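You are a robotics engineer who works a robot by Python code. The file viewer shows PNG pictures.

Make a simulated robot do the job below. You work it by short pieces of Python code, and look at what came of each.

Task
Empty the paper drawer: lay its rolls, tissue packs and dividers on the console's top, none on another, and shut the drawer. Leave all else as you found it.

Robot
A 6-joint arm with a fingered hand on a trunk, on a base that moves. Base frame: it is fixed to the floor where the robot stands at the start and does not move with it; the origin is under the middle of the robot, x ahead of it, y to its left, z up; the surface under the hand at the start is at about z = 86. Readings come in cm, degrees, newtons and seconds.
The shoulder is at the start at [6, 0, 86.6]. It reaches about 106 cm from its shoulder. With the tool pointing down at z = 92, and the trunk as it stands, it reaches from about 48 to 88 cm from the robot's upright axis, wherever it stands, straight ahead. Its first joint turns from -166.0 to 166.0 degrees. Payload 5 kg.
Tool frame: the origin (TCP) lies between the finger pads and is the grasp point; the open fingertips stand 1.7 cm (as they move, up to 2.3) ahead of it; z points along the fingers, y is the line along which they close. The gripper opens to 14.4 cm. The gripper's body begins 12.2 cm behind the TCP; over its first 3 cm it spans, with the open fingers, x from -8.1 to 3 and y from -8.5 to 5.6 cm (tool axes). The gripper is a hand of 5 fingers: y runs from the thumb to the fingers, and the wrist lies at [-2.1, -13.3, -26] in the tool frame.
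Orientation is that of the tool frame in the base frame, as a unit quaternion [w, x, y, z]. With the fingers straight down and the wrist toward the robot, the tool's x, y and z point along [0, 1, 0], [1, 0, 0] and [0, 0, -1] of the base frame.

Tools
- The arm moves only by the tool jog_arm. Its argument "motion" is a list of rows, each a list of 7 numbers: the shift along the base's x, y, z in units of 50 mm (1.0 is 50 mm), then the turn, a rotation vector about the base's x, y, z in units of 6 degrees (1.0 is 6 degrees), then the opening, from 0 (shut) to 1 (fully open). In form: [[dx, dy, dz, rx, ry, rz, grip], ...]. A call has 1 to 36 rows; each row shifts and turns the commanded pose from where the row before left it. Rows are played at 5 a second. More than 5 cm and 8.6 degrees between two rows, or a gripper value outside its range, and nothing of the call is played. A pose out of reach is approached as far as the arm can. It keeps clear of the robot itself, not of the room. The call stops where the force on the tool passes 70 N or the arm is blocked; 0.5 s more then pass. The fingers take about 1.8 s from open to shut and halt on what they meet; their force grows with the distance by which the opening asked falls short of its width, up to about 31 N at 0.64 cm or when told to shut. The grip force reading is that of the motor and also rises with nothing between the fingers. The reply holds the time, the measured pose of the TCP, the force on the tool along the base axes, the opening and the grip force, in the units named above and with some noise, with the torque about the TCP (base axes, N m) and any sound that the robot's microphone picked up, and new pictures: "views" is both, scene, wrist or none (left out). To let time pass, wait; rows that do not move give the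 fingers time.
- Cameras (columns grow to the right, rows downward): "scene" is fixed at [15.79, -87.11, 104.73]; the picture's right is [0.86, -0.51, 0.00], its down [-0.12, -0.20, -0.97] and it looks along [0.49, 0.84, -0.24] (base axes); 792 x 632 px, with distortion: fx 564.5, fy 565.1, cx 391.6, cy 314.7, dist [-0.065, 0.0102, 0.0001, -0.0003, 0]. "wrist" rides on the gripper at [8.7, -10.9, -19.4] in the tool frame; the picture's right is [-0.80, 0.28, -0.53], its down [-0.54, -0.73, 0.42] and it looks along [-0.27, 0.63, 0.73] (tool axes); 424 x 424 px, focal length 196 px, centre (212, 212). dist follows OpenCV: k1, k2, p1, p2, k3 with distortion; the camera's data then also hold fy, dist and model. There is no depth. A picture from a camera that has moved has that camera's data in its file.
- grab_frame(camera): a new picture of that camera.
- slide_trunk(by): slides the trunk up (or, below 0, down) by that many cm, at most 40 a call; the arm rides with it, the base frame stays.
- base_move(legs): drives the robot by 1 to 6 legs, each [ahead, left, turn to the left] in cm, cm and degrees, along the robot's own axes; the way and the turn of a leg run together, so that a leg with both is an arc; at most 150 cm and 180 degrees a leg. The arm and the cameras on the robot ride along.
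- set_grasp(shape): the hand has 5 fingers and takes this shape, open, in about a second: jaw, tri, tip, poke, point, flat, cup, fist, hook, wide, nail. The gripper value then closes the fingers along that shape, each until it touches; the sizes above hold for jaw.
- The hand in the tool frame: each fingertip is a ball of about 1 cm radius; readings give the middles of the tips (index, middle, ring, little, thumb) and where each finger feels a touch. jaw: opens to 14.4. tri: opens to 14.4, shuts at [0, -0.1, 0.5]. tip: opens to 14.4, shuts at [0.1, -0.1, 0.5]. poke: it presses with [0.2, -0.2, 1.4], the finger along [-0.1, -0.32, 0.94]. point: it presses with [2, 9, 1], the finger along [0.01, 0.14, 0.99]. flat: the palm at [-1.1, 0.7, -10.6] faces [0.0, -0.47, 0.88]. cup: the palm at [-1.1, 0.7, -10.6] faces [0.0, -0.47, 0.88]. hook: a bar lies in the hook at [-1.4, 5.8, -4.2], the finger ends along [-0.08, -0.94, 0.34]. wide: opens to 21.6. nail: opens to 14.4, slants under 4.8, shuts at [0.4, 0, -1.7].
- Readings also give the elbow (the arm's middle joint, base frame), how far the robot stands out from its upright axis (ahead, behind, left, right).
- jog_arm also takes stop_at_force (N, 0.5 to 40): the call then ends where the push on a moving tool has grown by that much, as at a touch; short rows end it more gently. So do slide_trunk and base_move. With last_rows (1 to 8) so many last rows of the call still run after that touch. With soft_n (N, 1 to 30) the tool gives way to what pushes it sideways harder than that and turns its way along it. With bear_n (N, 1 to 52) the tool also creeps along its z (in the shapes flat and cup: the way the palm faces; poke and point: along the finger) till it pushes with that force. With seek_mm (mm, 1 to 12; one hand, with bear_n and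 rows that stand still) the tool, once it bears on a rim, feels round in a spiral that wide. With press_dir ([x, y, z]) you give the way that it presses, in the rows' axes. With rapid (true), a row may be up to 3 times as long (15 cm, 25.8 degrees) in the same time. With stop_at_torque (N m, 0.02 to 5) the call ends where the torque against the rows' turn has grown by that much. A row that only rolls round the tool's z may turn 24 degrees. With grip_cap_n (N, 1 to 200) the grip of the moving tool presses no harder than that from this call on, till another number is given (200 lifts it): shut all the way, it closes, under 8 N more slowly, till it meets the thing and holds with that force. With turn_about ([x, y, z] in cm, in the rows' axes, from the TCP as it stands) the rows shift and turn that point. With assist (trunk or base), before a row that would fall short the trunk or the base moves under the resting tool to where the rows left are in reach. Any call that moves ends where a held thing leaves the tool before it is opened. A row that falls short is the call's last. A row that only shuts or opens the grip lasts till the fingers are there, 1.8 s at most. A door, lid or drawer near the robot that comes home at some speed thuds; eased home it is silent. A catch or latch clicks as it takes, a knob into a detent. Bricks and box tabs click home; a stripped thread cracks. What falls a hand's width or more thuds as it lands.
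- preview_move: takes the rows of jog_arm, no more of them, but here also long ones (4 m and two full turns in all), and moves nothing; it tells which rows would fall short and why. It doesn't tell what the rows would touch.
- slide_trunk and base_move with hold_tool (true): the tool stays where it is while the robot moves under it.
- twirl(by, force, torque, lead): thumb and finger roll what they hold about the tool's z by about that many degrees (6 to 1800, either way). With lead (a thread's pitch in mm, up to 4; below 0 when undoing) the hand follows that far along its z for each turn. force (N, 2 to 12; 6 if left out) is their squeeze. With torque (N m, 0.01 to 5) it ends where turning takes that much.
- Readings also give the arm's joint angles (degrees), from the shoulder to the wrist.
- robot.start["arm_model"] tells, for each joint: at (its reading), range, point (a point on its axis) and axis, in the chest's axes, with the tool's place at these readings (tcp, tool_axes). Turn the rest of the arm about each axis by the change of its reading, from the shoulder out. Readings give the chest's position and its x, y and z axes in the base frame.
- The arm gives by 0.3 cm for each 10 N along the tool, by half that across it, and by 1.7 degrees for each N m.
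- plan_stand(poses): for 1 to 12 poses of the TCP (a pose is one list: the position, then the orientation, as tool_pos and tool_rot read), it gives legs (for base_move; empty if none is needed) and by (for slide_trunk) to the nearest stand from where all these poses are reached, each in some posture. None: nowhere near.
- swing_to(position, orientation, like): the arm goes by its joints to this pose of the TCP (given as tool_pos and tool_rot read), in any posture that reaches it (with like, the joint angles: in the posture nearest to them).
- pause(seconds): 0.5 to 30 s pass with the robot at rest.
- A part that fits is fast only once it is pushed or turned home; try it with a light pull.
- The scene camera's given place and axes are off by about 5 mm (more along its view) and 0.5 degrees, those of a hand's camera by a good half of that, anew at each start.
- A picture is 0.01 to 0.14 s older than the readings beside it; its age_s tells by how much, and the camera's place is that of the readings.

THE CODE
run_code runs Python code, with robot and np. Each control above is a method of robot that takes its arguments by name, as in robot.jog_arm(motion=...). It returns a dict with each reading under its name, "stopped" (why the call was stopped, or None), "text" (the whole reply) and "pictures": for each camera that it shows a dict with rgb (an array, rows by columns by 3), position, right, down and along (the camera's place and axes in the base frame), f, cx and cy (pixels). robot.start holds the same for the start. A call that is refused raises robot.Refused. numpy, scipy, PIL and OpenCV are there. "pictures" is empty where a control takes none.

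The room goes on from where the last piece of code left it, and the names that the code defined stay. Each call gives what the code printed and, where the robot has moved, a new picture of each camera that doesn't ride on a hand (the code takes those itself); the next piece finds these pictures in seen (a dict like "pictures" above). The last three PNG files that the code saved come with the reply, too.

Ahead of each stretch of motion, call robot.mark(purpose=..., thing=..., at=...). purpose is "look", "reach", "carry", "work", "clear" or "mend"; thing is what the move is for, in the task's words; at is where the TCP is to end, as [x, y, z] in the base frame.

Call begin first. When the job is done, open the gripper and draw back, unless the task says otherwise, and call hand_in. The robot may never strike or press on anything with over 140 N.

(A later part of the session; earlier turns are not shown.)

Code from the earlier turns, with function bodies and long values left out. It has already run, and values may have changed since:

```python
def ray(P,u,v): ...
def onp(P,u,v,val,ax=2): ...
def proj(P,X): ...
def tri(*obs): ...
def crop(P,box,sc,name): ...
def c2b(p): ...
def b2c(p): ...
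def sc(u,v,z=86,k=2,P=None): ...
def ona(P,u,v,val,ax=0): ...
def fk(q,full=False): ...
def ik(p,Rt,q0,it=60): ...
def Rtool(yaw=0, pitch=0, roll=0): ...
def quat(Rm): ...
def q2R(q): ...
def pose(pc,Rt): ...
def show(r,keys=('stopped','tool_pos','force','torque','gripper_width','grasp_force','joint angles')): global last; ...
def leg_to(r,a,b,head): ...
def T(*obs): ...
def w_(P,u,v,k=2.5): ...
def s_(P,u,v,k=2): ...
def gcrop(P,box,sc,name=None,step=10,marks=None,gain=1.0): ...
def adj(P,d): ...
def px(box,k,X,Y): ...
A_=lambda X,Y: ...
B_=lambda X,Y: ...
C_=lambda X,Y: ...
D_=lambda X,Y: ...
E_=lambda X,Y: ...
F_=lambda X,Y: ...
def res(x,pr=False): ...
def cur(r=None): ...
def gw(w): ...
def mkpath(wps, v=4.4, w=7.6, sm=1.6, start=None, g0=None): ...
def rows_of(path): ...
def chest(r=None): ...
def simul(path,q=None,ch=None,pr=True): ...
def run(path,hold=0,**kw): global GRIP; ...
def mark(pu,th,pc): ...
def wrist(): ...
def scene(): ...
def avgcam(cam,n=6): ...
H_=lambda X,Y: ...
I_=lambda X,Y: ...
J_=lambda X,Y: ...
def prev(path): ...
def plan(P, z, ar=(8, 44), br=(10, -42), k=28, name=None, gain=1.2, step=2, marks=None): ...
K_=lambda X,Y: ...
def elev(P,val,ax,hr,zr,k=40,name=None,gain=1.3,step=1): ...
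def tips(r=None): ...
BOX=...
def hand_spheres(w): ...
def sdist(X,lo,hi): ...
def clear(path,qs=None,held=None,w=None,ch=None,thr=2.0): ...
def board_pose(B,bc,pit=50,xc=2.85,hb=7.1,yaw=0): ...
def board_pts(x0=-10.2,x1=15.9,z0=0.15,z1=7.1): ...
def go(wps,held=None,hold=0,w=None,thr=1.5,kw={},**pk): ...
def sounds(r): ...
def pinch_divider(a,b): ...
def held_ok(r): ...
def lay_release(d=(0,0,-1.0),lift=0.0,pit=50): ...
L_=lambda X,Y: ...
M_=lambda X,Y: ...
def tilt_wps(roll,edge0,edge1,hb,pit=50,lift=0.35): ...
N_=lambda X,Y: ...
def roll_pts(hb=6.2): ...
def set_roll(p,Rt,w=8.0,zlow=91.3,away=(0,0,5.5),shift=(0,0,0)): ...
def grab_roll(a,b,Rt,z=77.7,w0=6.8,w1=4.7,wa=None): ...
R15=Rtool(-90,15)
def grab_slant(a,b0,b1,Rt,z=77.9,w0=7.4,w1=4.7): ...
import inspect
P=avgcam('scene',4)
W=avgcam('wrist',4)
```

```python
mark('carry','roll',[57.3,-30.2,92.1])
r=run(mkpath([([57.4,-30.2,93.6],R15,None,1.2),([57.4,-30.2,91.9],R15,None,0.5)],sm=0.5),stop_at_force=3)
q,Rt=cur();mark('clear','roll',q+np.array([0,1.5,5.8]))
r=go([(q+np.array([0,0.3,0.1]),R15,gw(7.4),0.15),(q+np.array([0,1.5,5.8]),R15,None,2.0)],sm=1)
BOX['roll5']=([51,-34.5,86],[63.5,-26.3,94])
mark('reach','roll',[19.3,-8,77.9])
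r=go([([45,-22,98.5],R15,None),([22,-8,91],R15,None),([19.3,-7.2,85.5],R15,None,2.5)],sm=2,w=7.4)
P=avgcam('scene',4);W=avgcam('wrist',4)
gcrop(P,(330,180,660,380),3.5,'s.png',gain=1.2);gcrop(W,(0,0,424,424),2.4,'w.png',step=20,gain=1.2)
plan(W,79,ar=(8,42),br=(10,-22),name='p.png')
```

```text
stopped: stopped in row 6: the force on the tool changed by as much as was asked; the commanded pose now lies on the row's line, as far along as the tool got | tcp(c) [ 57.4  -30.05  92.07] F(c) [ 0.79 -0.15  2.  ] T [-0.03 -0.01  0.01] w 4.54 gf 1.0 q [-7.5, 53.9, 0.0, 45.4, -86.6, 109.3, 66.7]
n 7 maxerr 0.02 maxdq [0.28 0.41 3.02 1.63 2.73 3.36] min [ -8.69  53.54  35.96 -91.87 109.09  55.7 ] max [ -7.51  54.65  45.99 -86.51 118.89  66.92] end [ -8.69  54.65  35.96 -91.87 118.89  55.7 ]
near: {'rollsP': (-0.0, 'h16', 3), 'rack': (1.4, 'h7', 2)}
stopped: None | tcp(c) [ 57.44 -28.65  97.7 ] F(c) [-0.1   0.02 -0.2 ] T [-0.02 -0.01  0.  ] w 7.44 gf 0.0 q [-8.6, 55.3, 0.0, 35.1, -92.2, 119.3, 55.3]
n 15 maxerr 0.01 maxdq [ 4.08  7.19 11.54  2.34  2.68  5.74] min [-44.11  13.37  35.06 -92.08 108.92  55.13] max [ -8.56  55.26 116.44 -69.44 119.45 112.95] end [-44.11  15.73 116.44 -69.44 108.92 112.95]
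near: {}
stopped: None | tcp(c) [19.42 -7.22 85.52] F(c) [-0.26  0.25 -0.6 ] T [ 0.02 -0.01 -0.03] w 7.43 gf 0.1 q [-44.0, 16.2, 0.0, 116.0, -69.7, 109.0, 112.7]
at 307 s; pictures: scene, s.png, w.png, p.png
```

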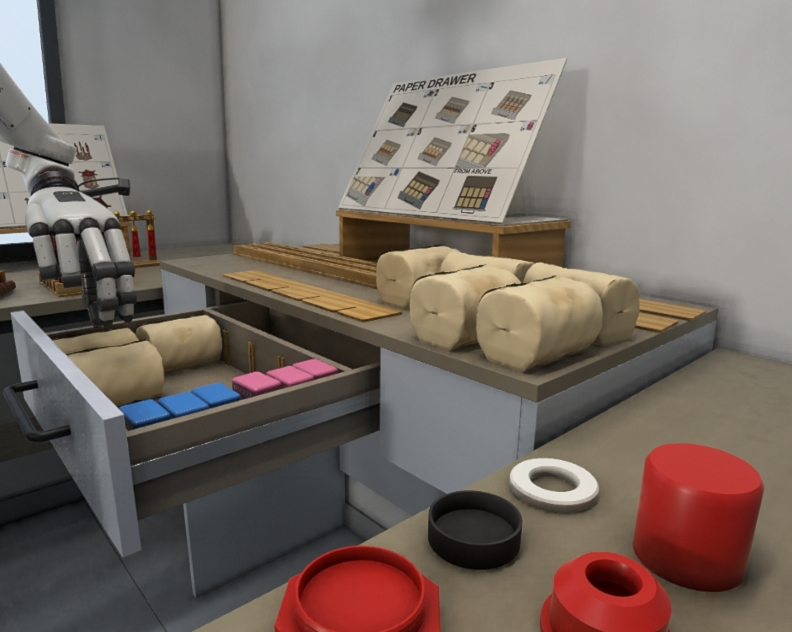

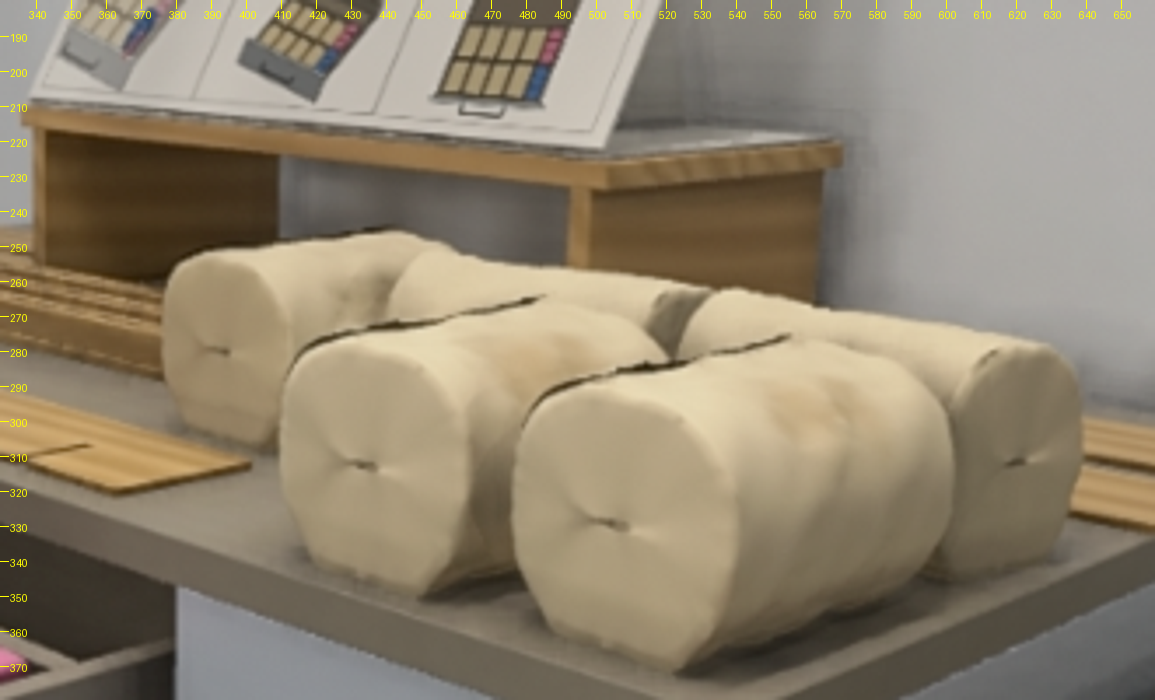

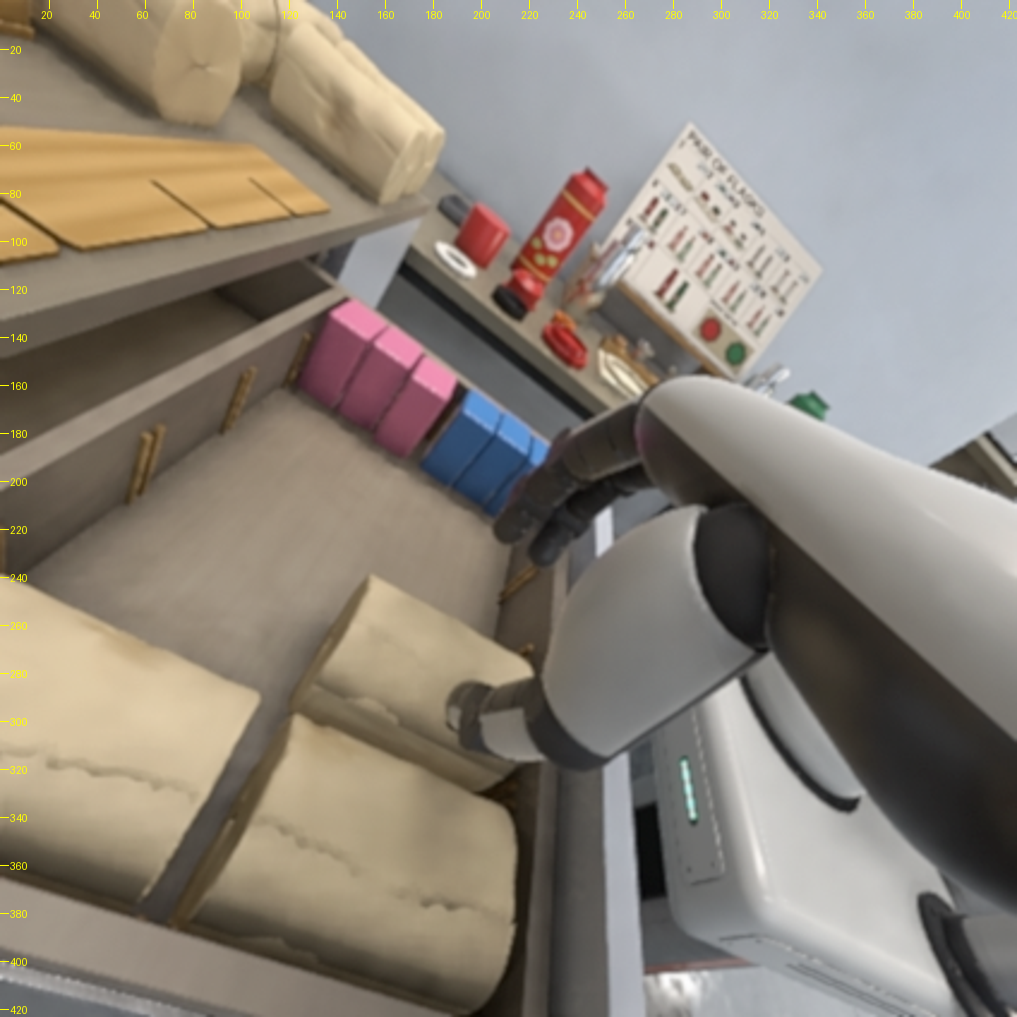

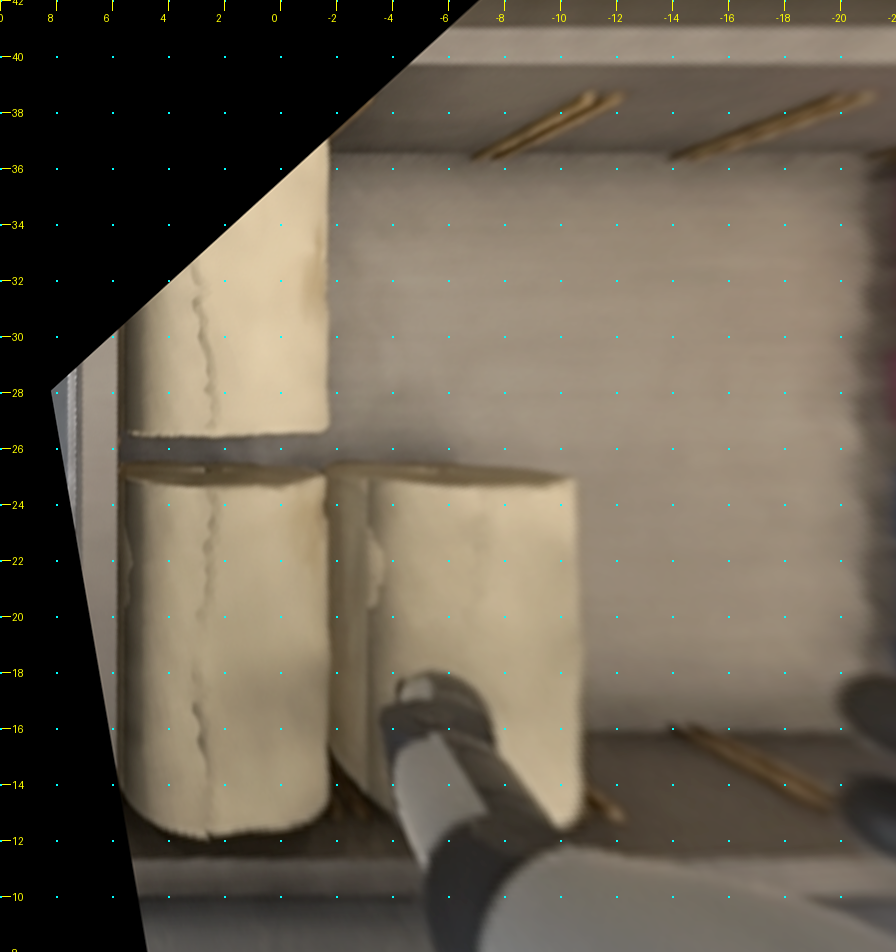

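```python
r=grab_slant(19.3,-7.2,-8.0,R15)
mark('carry','roll',[48.6,-38.6,92])
r=go([([19.6,-8.4,81],R15,None,1.2),([20.5,-10,88],R15,None,2.5)],sm=1,w=4.7)
P=avgcam('scene',4);W=avgcam('wrist',4)
gcrop(P,(0,180,330,460),3.2,'s.png',gain=1.2);gcrop(W,(0,0,424,424),2.4,'w.png',step=20,gain=1.2)
plan(W,86,ar=(8,42),br=(10,-22),name='p.png')
```

```text
stopped: None | tcp(c) [19.24 -7.98 78.12] F(c) [-0.14  1.35  5.5 ] T [ 0.34  0.02 -0.01] w 7.45 gf 0.1 q [-43.1, 23.0, 0.0, 119.1, -64.7, 96.4, 124.0]
[[ 20.43 -12.7   78.74]
 [ 17.94 -12.67  78.78]
 [ 19.24  -3.39  76.6 ]]
stopped: None | tcp(c) [19.21 -8.   78.  ] F(c) [-0.68  1.76  3.9 ] T [ 0.14 -0.03  0.02] w 4.7 gf 7.6 q [-43.1, 23.4, 0.0, 119.0, -64.7, 96.5, 123.8]
[[1.26, 3.1, 0.66], [-1.25, 3.23, 0.46], [-3.6, -0.91, -9.27], [-5.17, -0.81, -9.9], [0.01, -3.64, 0.38]] None
n 7 maxerr 0.02 maxdq [0.71 2.55 0.55 1.79 2.84 3.54] min [-43.17  12.25 117.13 -72.25  96.52 108.53] max [-40.35  23.28 118.99 -64.65 109.77 123.77] end [-40.35  12.25 117.13 -72.25 109.77 108.53]
near: {'front': (0.4, 'h24', 0), 'fwall': (-0.8, 'h25', 0)}
stopped: None | tcp(c) [ 20.47 -10.03  87.91] F(c) [ 0.22  0.06 -2.  ] T [-0.02  0.02 -0.05] w 4.53 gf 1.1 q [-40.5, 12.6, 0.0, 117.1, -72.5, 109.9, 108.7]
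at 316 s; pictures: scene, s.png, w.png, p.png
```

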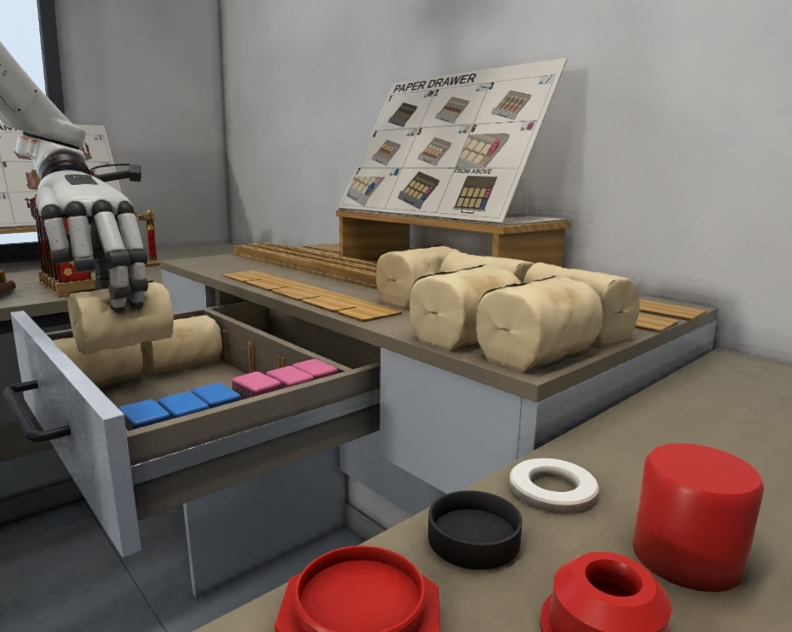

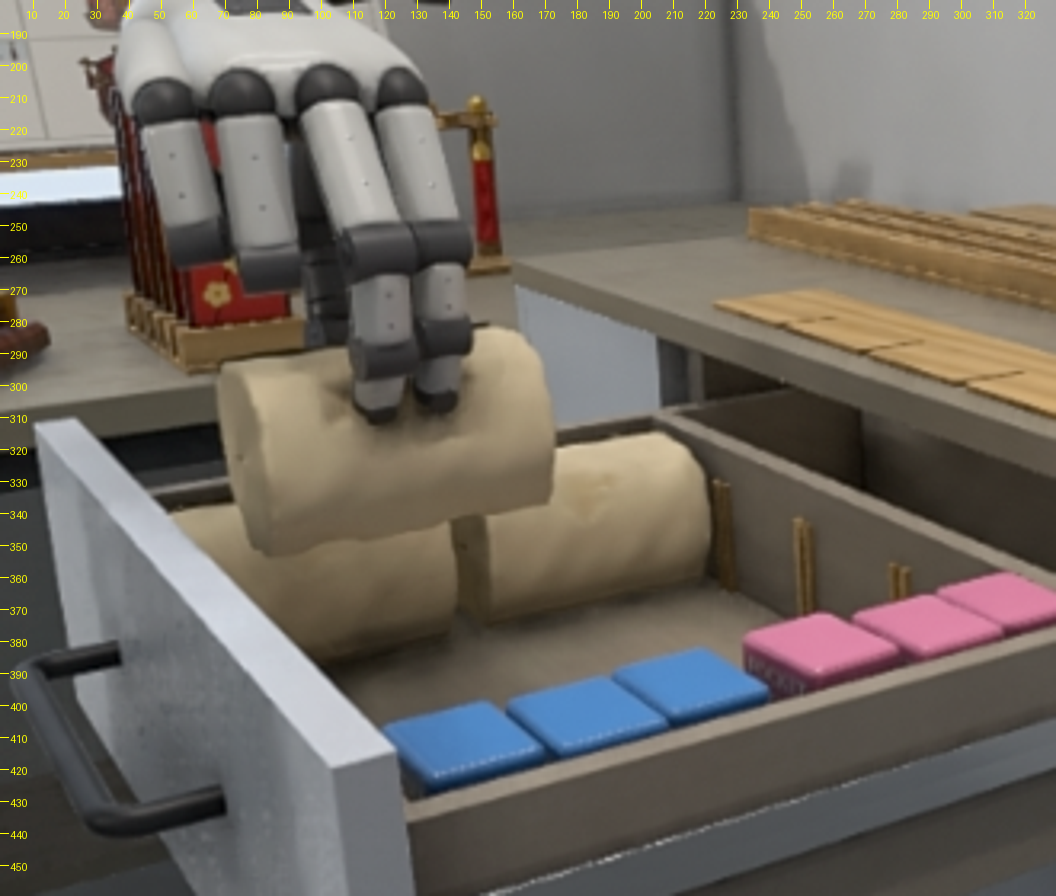

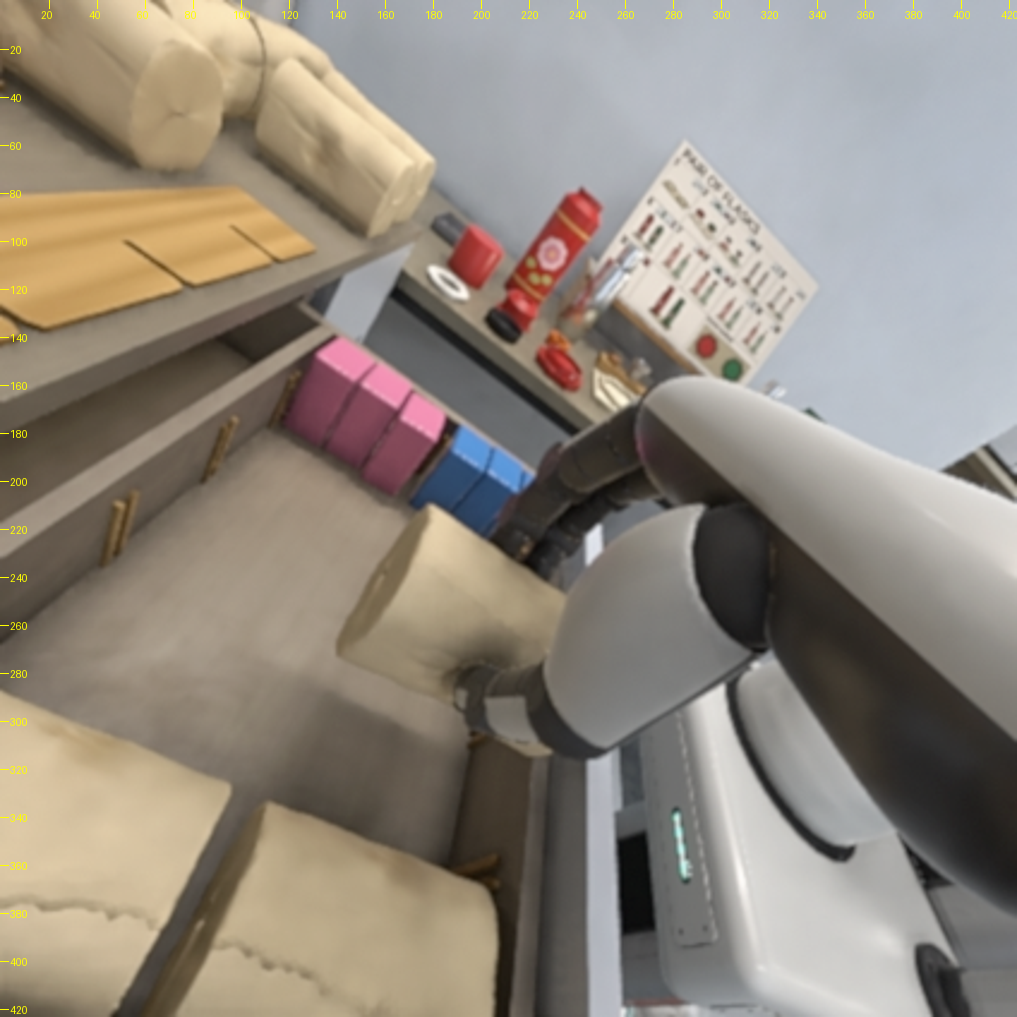

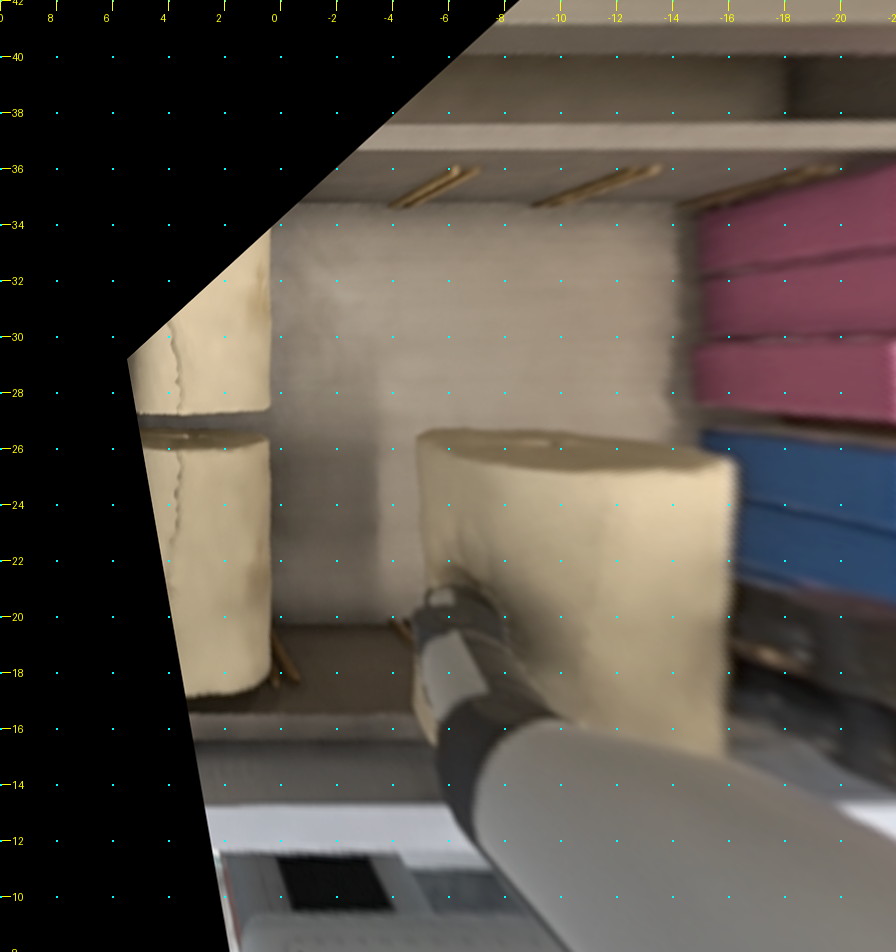

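```python
print('div corners',b2c(onp(W,98,77,86.6)),b2c(onp(W,131,103,86.6)), b2c(onp(P,401,312,86.6)), b2c(onp(P,364,319,86.6)))
print('roll4 bottom',b2c(onp(W,155,97,86.2)),b2c(onp(W,108,66,86.2)), b2c(onp(P,420,343,86.2)), b2c(onp(P,446,350,86.2)))
print('roll4 centre',T((W,166,76),(P,432,313)),'roll5 centre',T((W,73,47),(P,391,280)))
print('held far centre', ona(W,158,241,26.5), ona(P,75,323,14.5))
r=go([([24,-14,95],R15,None,3.0),([42,-33,97.5],R15,None),([48.7,-39.4,97],R15,None,3.0),([48.7,-39.4,95.8],R15,None,1.5)],held=roll_pts(),w=4.7,sm=2)
P=avgcam('scene',4);W=avgcam('wrist',4)
gcrop(P,(330,180,660,380),3.5,'s.png',gain=1.2);gcrop(W,(0,0,424,424),2.4,'w.png',step=20,gain=1.2)
plan(W,93.6,ar=(38,66),br=(-24,-52),name='p.png')
```

```text
div corners [ 49.68 -35.3   86.6 ] [ 42.78 -34.98  86.6 ] [ 49.16 -35.45  86.6 ] [ 42.95 -35.18  86.6 ]
roll4 bottom [ 42.75 -48.3   86.2 ] [ 53.1  -44.69  86.2 ] [ 42.04 -46.26  86.2 ] [ 42.39 -49.91  86.2 ]
roll4 centre (array([ 42.21, -48.24,  90.9 ]), [0.89, 0.89]) roll5 centre (array([ 51.74, -30.52,  89.96]), [0.02, 0.02])
held far centre [26.5  -7.75 87.81] [ 14.5  -11.63  85.99]
n 15 maxerr 0.02 maxdq [4.98 3.46 5.22 2.34 3.38 4.56] min [-40.57   7.78  74.65 -82.33  94.71  75.49] max [ -0.07  33.17 117.11 -72.62 114.38 108.63] end [ -0.07  33.17  74.81 -81.81  94.71  75.92]
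near: {'fwall/held': (1.5, 'held', 0), 'roll5/held': (0.2, 'held', 12), 'roll4/held': (-0.6, 'held', 15), 'rollsP/held': (1.3, 'held', 15)}
stopped: None | tcp(c) [ 48.77 -39.48  95.76] F(c) [ 0.04 -0.31 -1.1 ] T [-0.03  0.01 -0.01] w 4.66 gf 0.7 q [0.0, 33.2, 0.0, 74.6, -81.7, 95.0, 75.9]
at 320 s; pictures: scene, s.png, w.png, p.png
```

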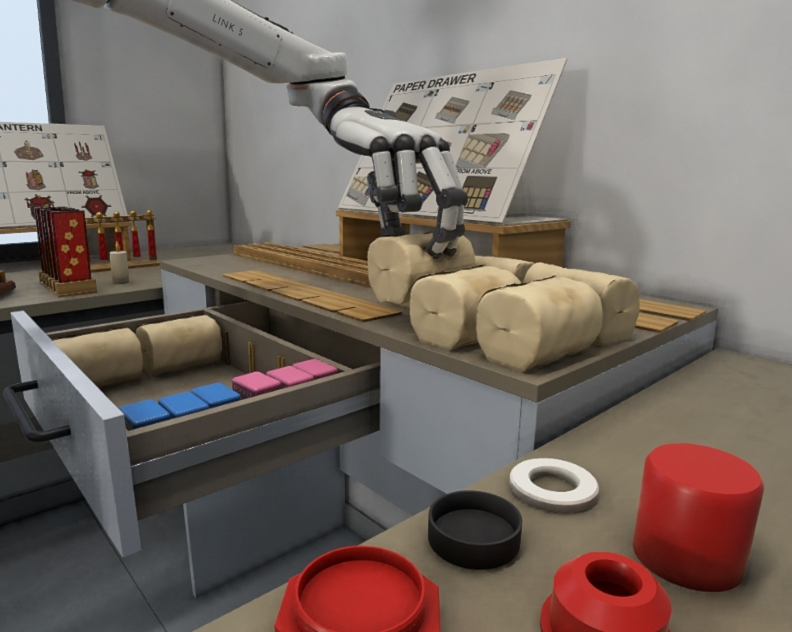

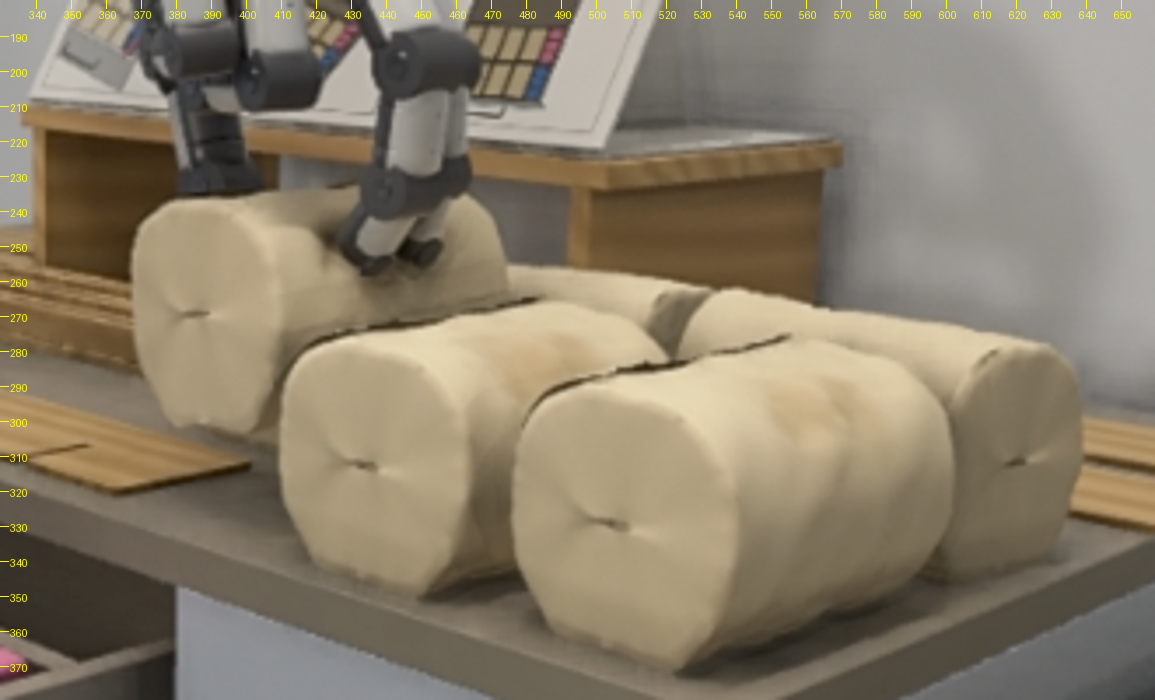

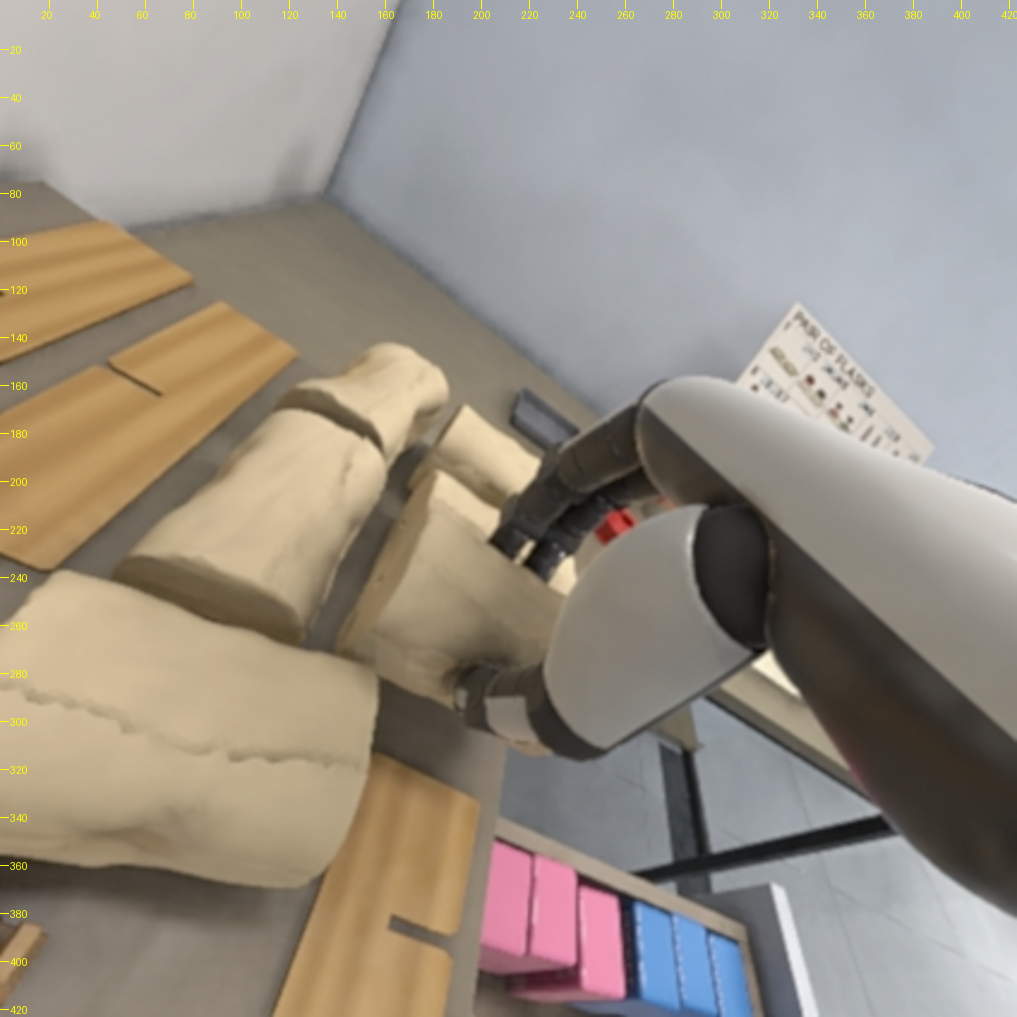

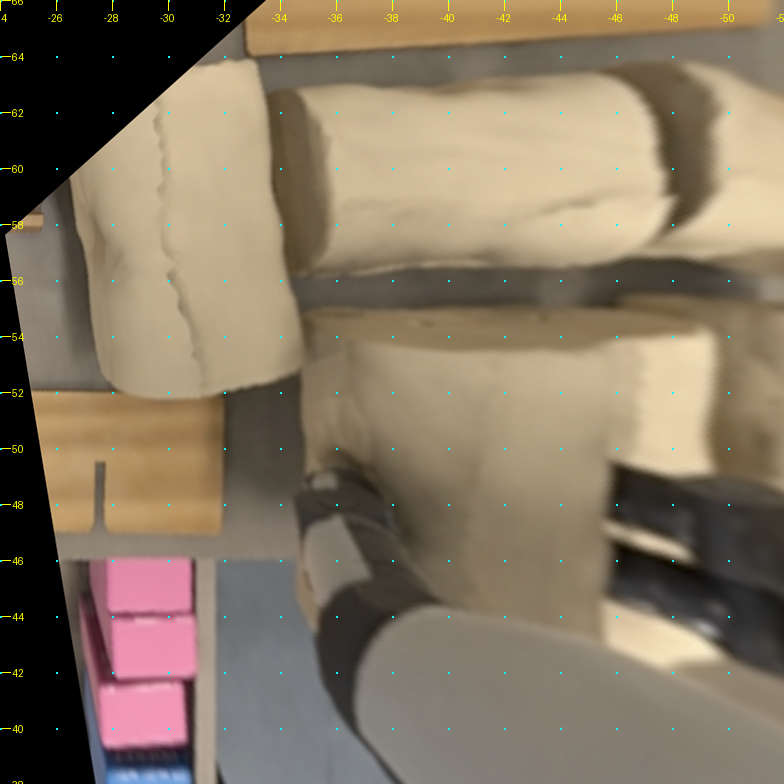

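```python
for a in (42.5,43): print(a,'held',ona(P,385,269,a),ona(P,367,262,a),ona(P,409,266,a),ona(P,378,301,a),ona(P,402,303,a),'roll4',ona(P,432,313,a),ona(P,409,308,a))
r=run(mkpath([([48.6,-39.5,93.6],R15,None,1.2),([48.6,-39.5,91.8],R15,None,0.5)],sm=0.5),stop_at_force=3)
P=avgcam('scene',4);W=avgcam('wrist',4)
gcrop(P,(330,180,660,380),3.5,'s.png',gain=1.2);gcrop(W,(0,0,424,424),2.4,'w.png',step=20,gain=1.2)
```

```text
42.5 held [ 42.5  -39.64  93.7 ] [ 42.5  -36.29  94.12] [ 42.5  -43.73  94.59] [ 42.5  -38.41  89.6 ] [ 42.5  -42.69  90.12] roll4 [ 42.5  -47.54  89.86] [ 42.5  -43.87  89.74]
43 held [ 43.   -39.08  93.57] [ 43.   -35.69  94.  ] [ 43.   -43.21  94.47] [ 43.   -37.84  89.42] [ 43.   -42.15  89.95] roll4 [ 43.   -47.06  89.69] [ 43.   -43.36  89.57]
stopped: None | tcp(c) [ 48.55 -39.35  91.96] F(c) [ 0.73 -0.96  1.6 ] T [ 0.03 -0.03  0.  ] w 4.67 gf 0.8 q [0.0, 34.4, 0.0, 78.2, -81.0, 90.9, 81.3]
at 323 s; pictures: scene, s.png, w.png
```

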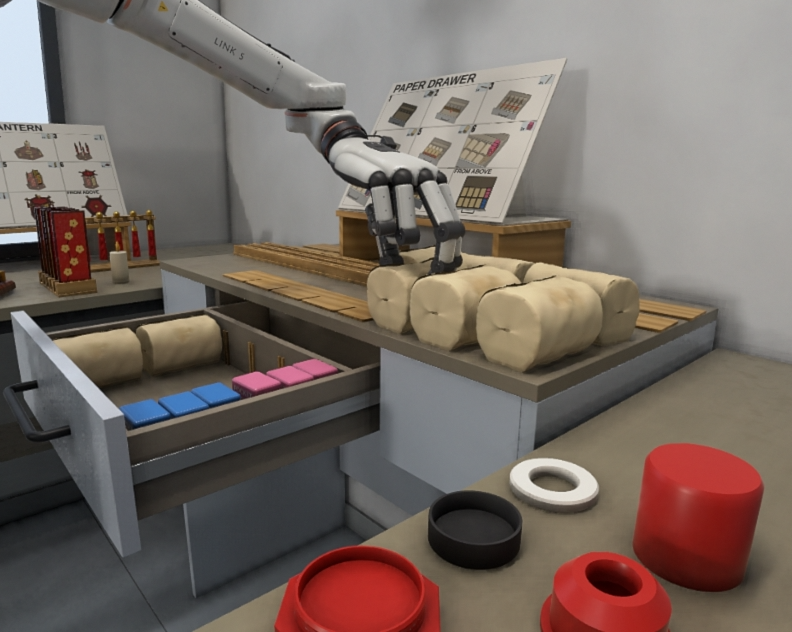

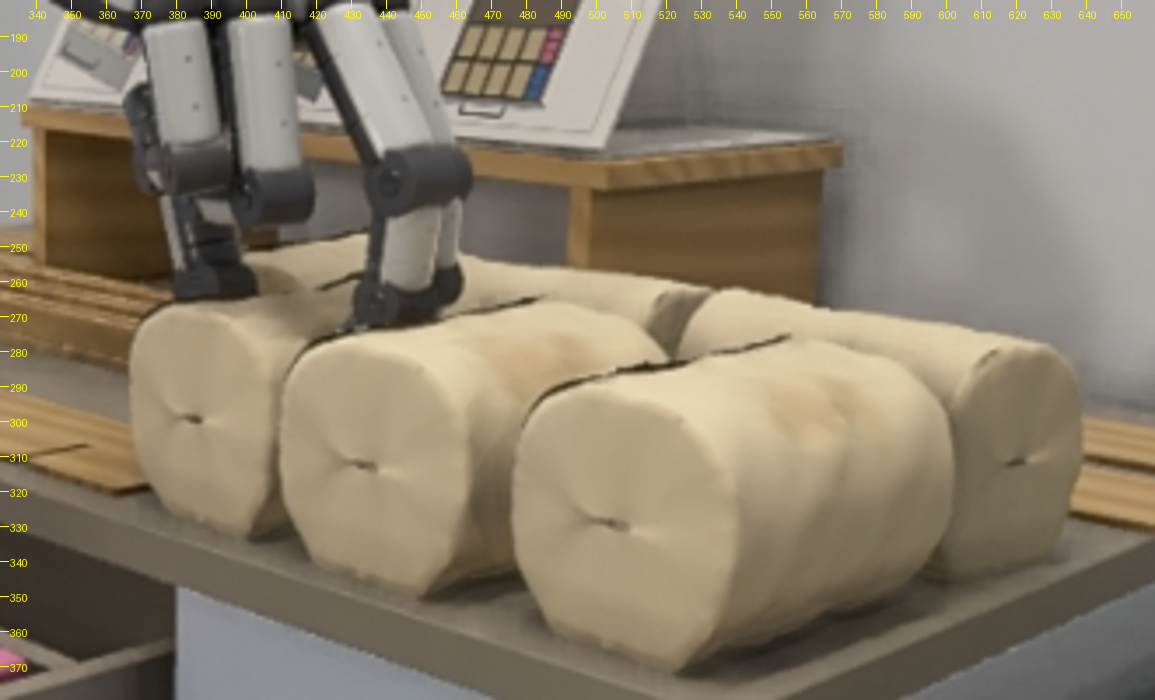

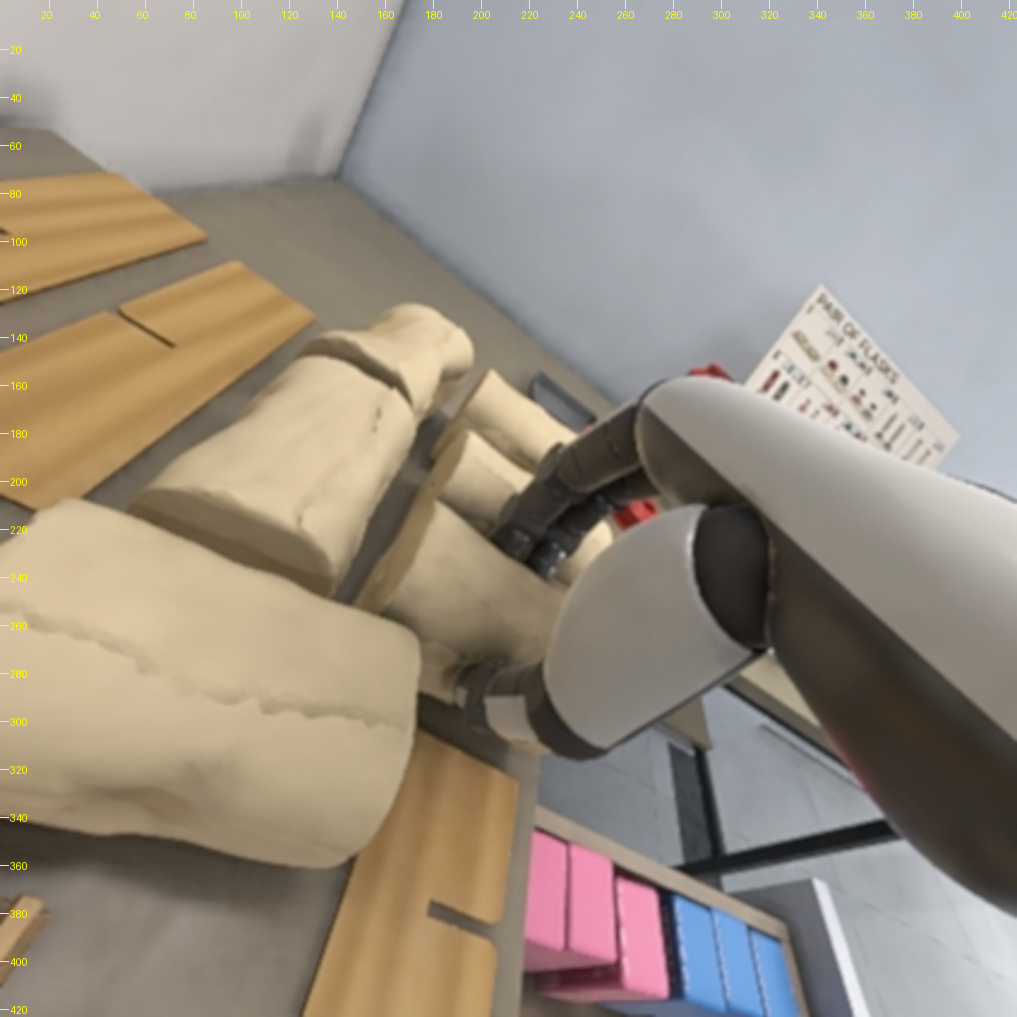

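```python
BOX['roll6']=([42.6,-43.3,86],[54.8,-35.3,94])
RL=Rtool(90,22)
q,Rt=cur()
st=(q+np.array([0,1.2,5.8]),R15)
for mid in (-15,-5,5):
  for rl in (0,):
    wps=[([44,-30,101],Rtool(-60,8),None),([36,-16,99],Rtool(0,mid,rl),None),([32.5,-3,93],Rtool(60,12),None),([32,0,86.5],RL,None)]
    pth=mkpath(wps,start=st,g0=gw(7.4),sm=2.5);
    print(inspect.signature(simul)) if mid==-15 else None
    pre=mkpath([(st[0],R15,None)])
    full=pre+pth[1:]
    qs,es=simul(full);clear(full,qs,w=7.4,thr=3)
full2=full+mkpath([([32,0,77.7],RL,None),([32,-1,88],RL,None),([36,6,96],RL,None),([48.7,23.5,95],RL,None),([48.7,23.5,92],RL,None),([48.7,22,98],RL,None),([19.3,0,88],RL,None),([19.3,0,77.7],RL,None)],start=full[-1][:2])[1:]
qs,es=simul(full2);clear(full2[len(full):],qs[len(full):],w=7.4,thr=3)
```

```text
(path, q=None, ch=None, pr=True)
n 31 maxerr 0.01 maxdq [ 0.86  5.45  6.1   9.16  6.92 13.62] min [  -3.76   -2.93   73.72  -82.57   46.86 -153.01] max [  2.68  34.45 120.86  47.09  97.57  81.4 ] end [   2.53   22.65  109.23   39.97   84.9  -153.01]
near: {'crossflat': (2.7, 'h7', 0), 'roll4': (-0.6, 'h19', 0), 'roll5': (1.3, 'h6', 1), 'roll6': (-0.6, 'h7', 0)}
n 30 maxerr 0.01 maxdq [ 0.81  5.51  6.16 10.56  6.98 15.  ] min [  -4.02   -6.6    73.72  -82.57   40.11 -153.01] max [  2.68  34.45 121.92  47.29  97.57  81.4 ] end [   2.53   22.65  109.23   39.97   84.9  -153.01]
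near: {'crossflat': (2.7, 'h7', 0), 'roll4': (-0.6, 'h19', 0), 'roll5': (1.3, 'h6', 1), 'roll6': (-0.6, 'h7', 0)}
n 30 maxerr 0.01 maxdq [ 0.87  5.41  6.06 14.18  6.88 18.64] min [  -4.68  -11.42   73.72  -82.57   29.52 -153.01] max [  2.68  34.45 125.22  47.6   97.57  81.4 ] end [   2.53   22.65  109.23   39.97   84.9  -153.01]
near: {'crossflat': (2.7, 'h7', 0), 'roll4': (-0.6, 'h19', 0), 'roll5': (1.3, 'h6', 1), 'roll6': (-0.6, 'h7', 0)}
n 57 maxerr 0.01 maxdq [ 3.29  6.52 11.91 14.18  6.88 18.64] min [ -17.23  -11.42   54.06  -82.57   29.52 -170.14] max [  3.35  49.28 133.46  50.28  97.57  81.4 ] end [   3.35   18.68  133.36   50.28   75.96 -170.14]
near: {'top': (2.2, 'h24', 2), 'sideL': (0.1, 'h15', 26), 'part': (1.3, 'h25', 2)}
at 323 s; pictures: none, as the robot has not moved
```

```python
q,Rt=cur();mark('clear','roll',q+np.array([0,1.2,5.8]))
r=go([(q+np.array([0,0.4,0.1]),R15,gw(7.0),0.15),(q+np.array([0,1.0,5.8]),R15,None,2.0)],sm=1)
mark('reach','roll',[32,0,77.7])
wps=[([44,-30,101],Rtool(-60,8),gw(7.4)),([36,-16,99],Rtool(0,-8),None),([32.5,-3,93],Rtool(60,12),None),([32,-0.1,85.5],RL,None)]
r=go(wps,sm=2.5,w=7.4)
P=avgcam('scene',4);W=avgcam('wrist',4)
gcrop(P,(0,180,330,460),3.2,'s.png',gain=1.2);gcrop(W,(0,0,424,424),2.4,'w.png',step=20,gain=1.2)
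plan(W,80.85,ar=(8,44),br=(14,-14),name='p.png');print(tips())
```

```text
n 7 maxerr 0.01 maxdq [0.18 0.83 1.53 0.47 1.96 2.57] min [ -1.03  32.05  73.76 -82.51  90.9   73.64] max [ -0.04  34.48  78.21 -80.94  97.36  81.4 ] end [ -1.03  32.05  73.76 -82.51  97.36  73.64]
near: {'roll4': (0.1, 'h16', 4), 'roll5': (1.3, 'h6', 4), 'roll6': (-1.9, 'h7', 0)}
stopped: None | tcp(c) [ 48.55 -38.34  97.68] F(c) [ 0.29 -0.06  0.2 ] T [ 0.01  0.01 -0.03] w 7.05 gf 0.0 q [-1.0, 32.2, 0.0, 73.6, -82.7, 97.6, 73.2]
n 28 maxerr 0.01 maxdq [ 0.84  5.37  5.97  9.7   6.64 13.96] min [  -3.9    -5.34   73.67  -82.78   42.57 -153.98] max [  2.78  32.24 121.43  47.49  97.52  73.42] end [   2.64   23.64  109.44   40.48   84.35 -153.98]
near: {}
stopped: None | tcp(c) [32.06 -0.32 85.32] F(c) [-0.32  0.47 -0.3 ] T [-0.02  0.01  0.01] w 7.26 gf 0.1 q [2.7, 24.1, 0.0, 108.9, 40.1, 84.5, -153.7]
[[30.73  4.15 86.54]
 [33.3   4.28 86.56]
 [35.57 -4.17 92.21]
 [37.17 -4.63 93.03]
 [32.01 -4.58 83.18]]
at 330 s; pictures: scene, s.png, w.png, p.png
```

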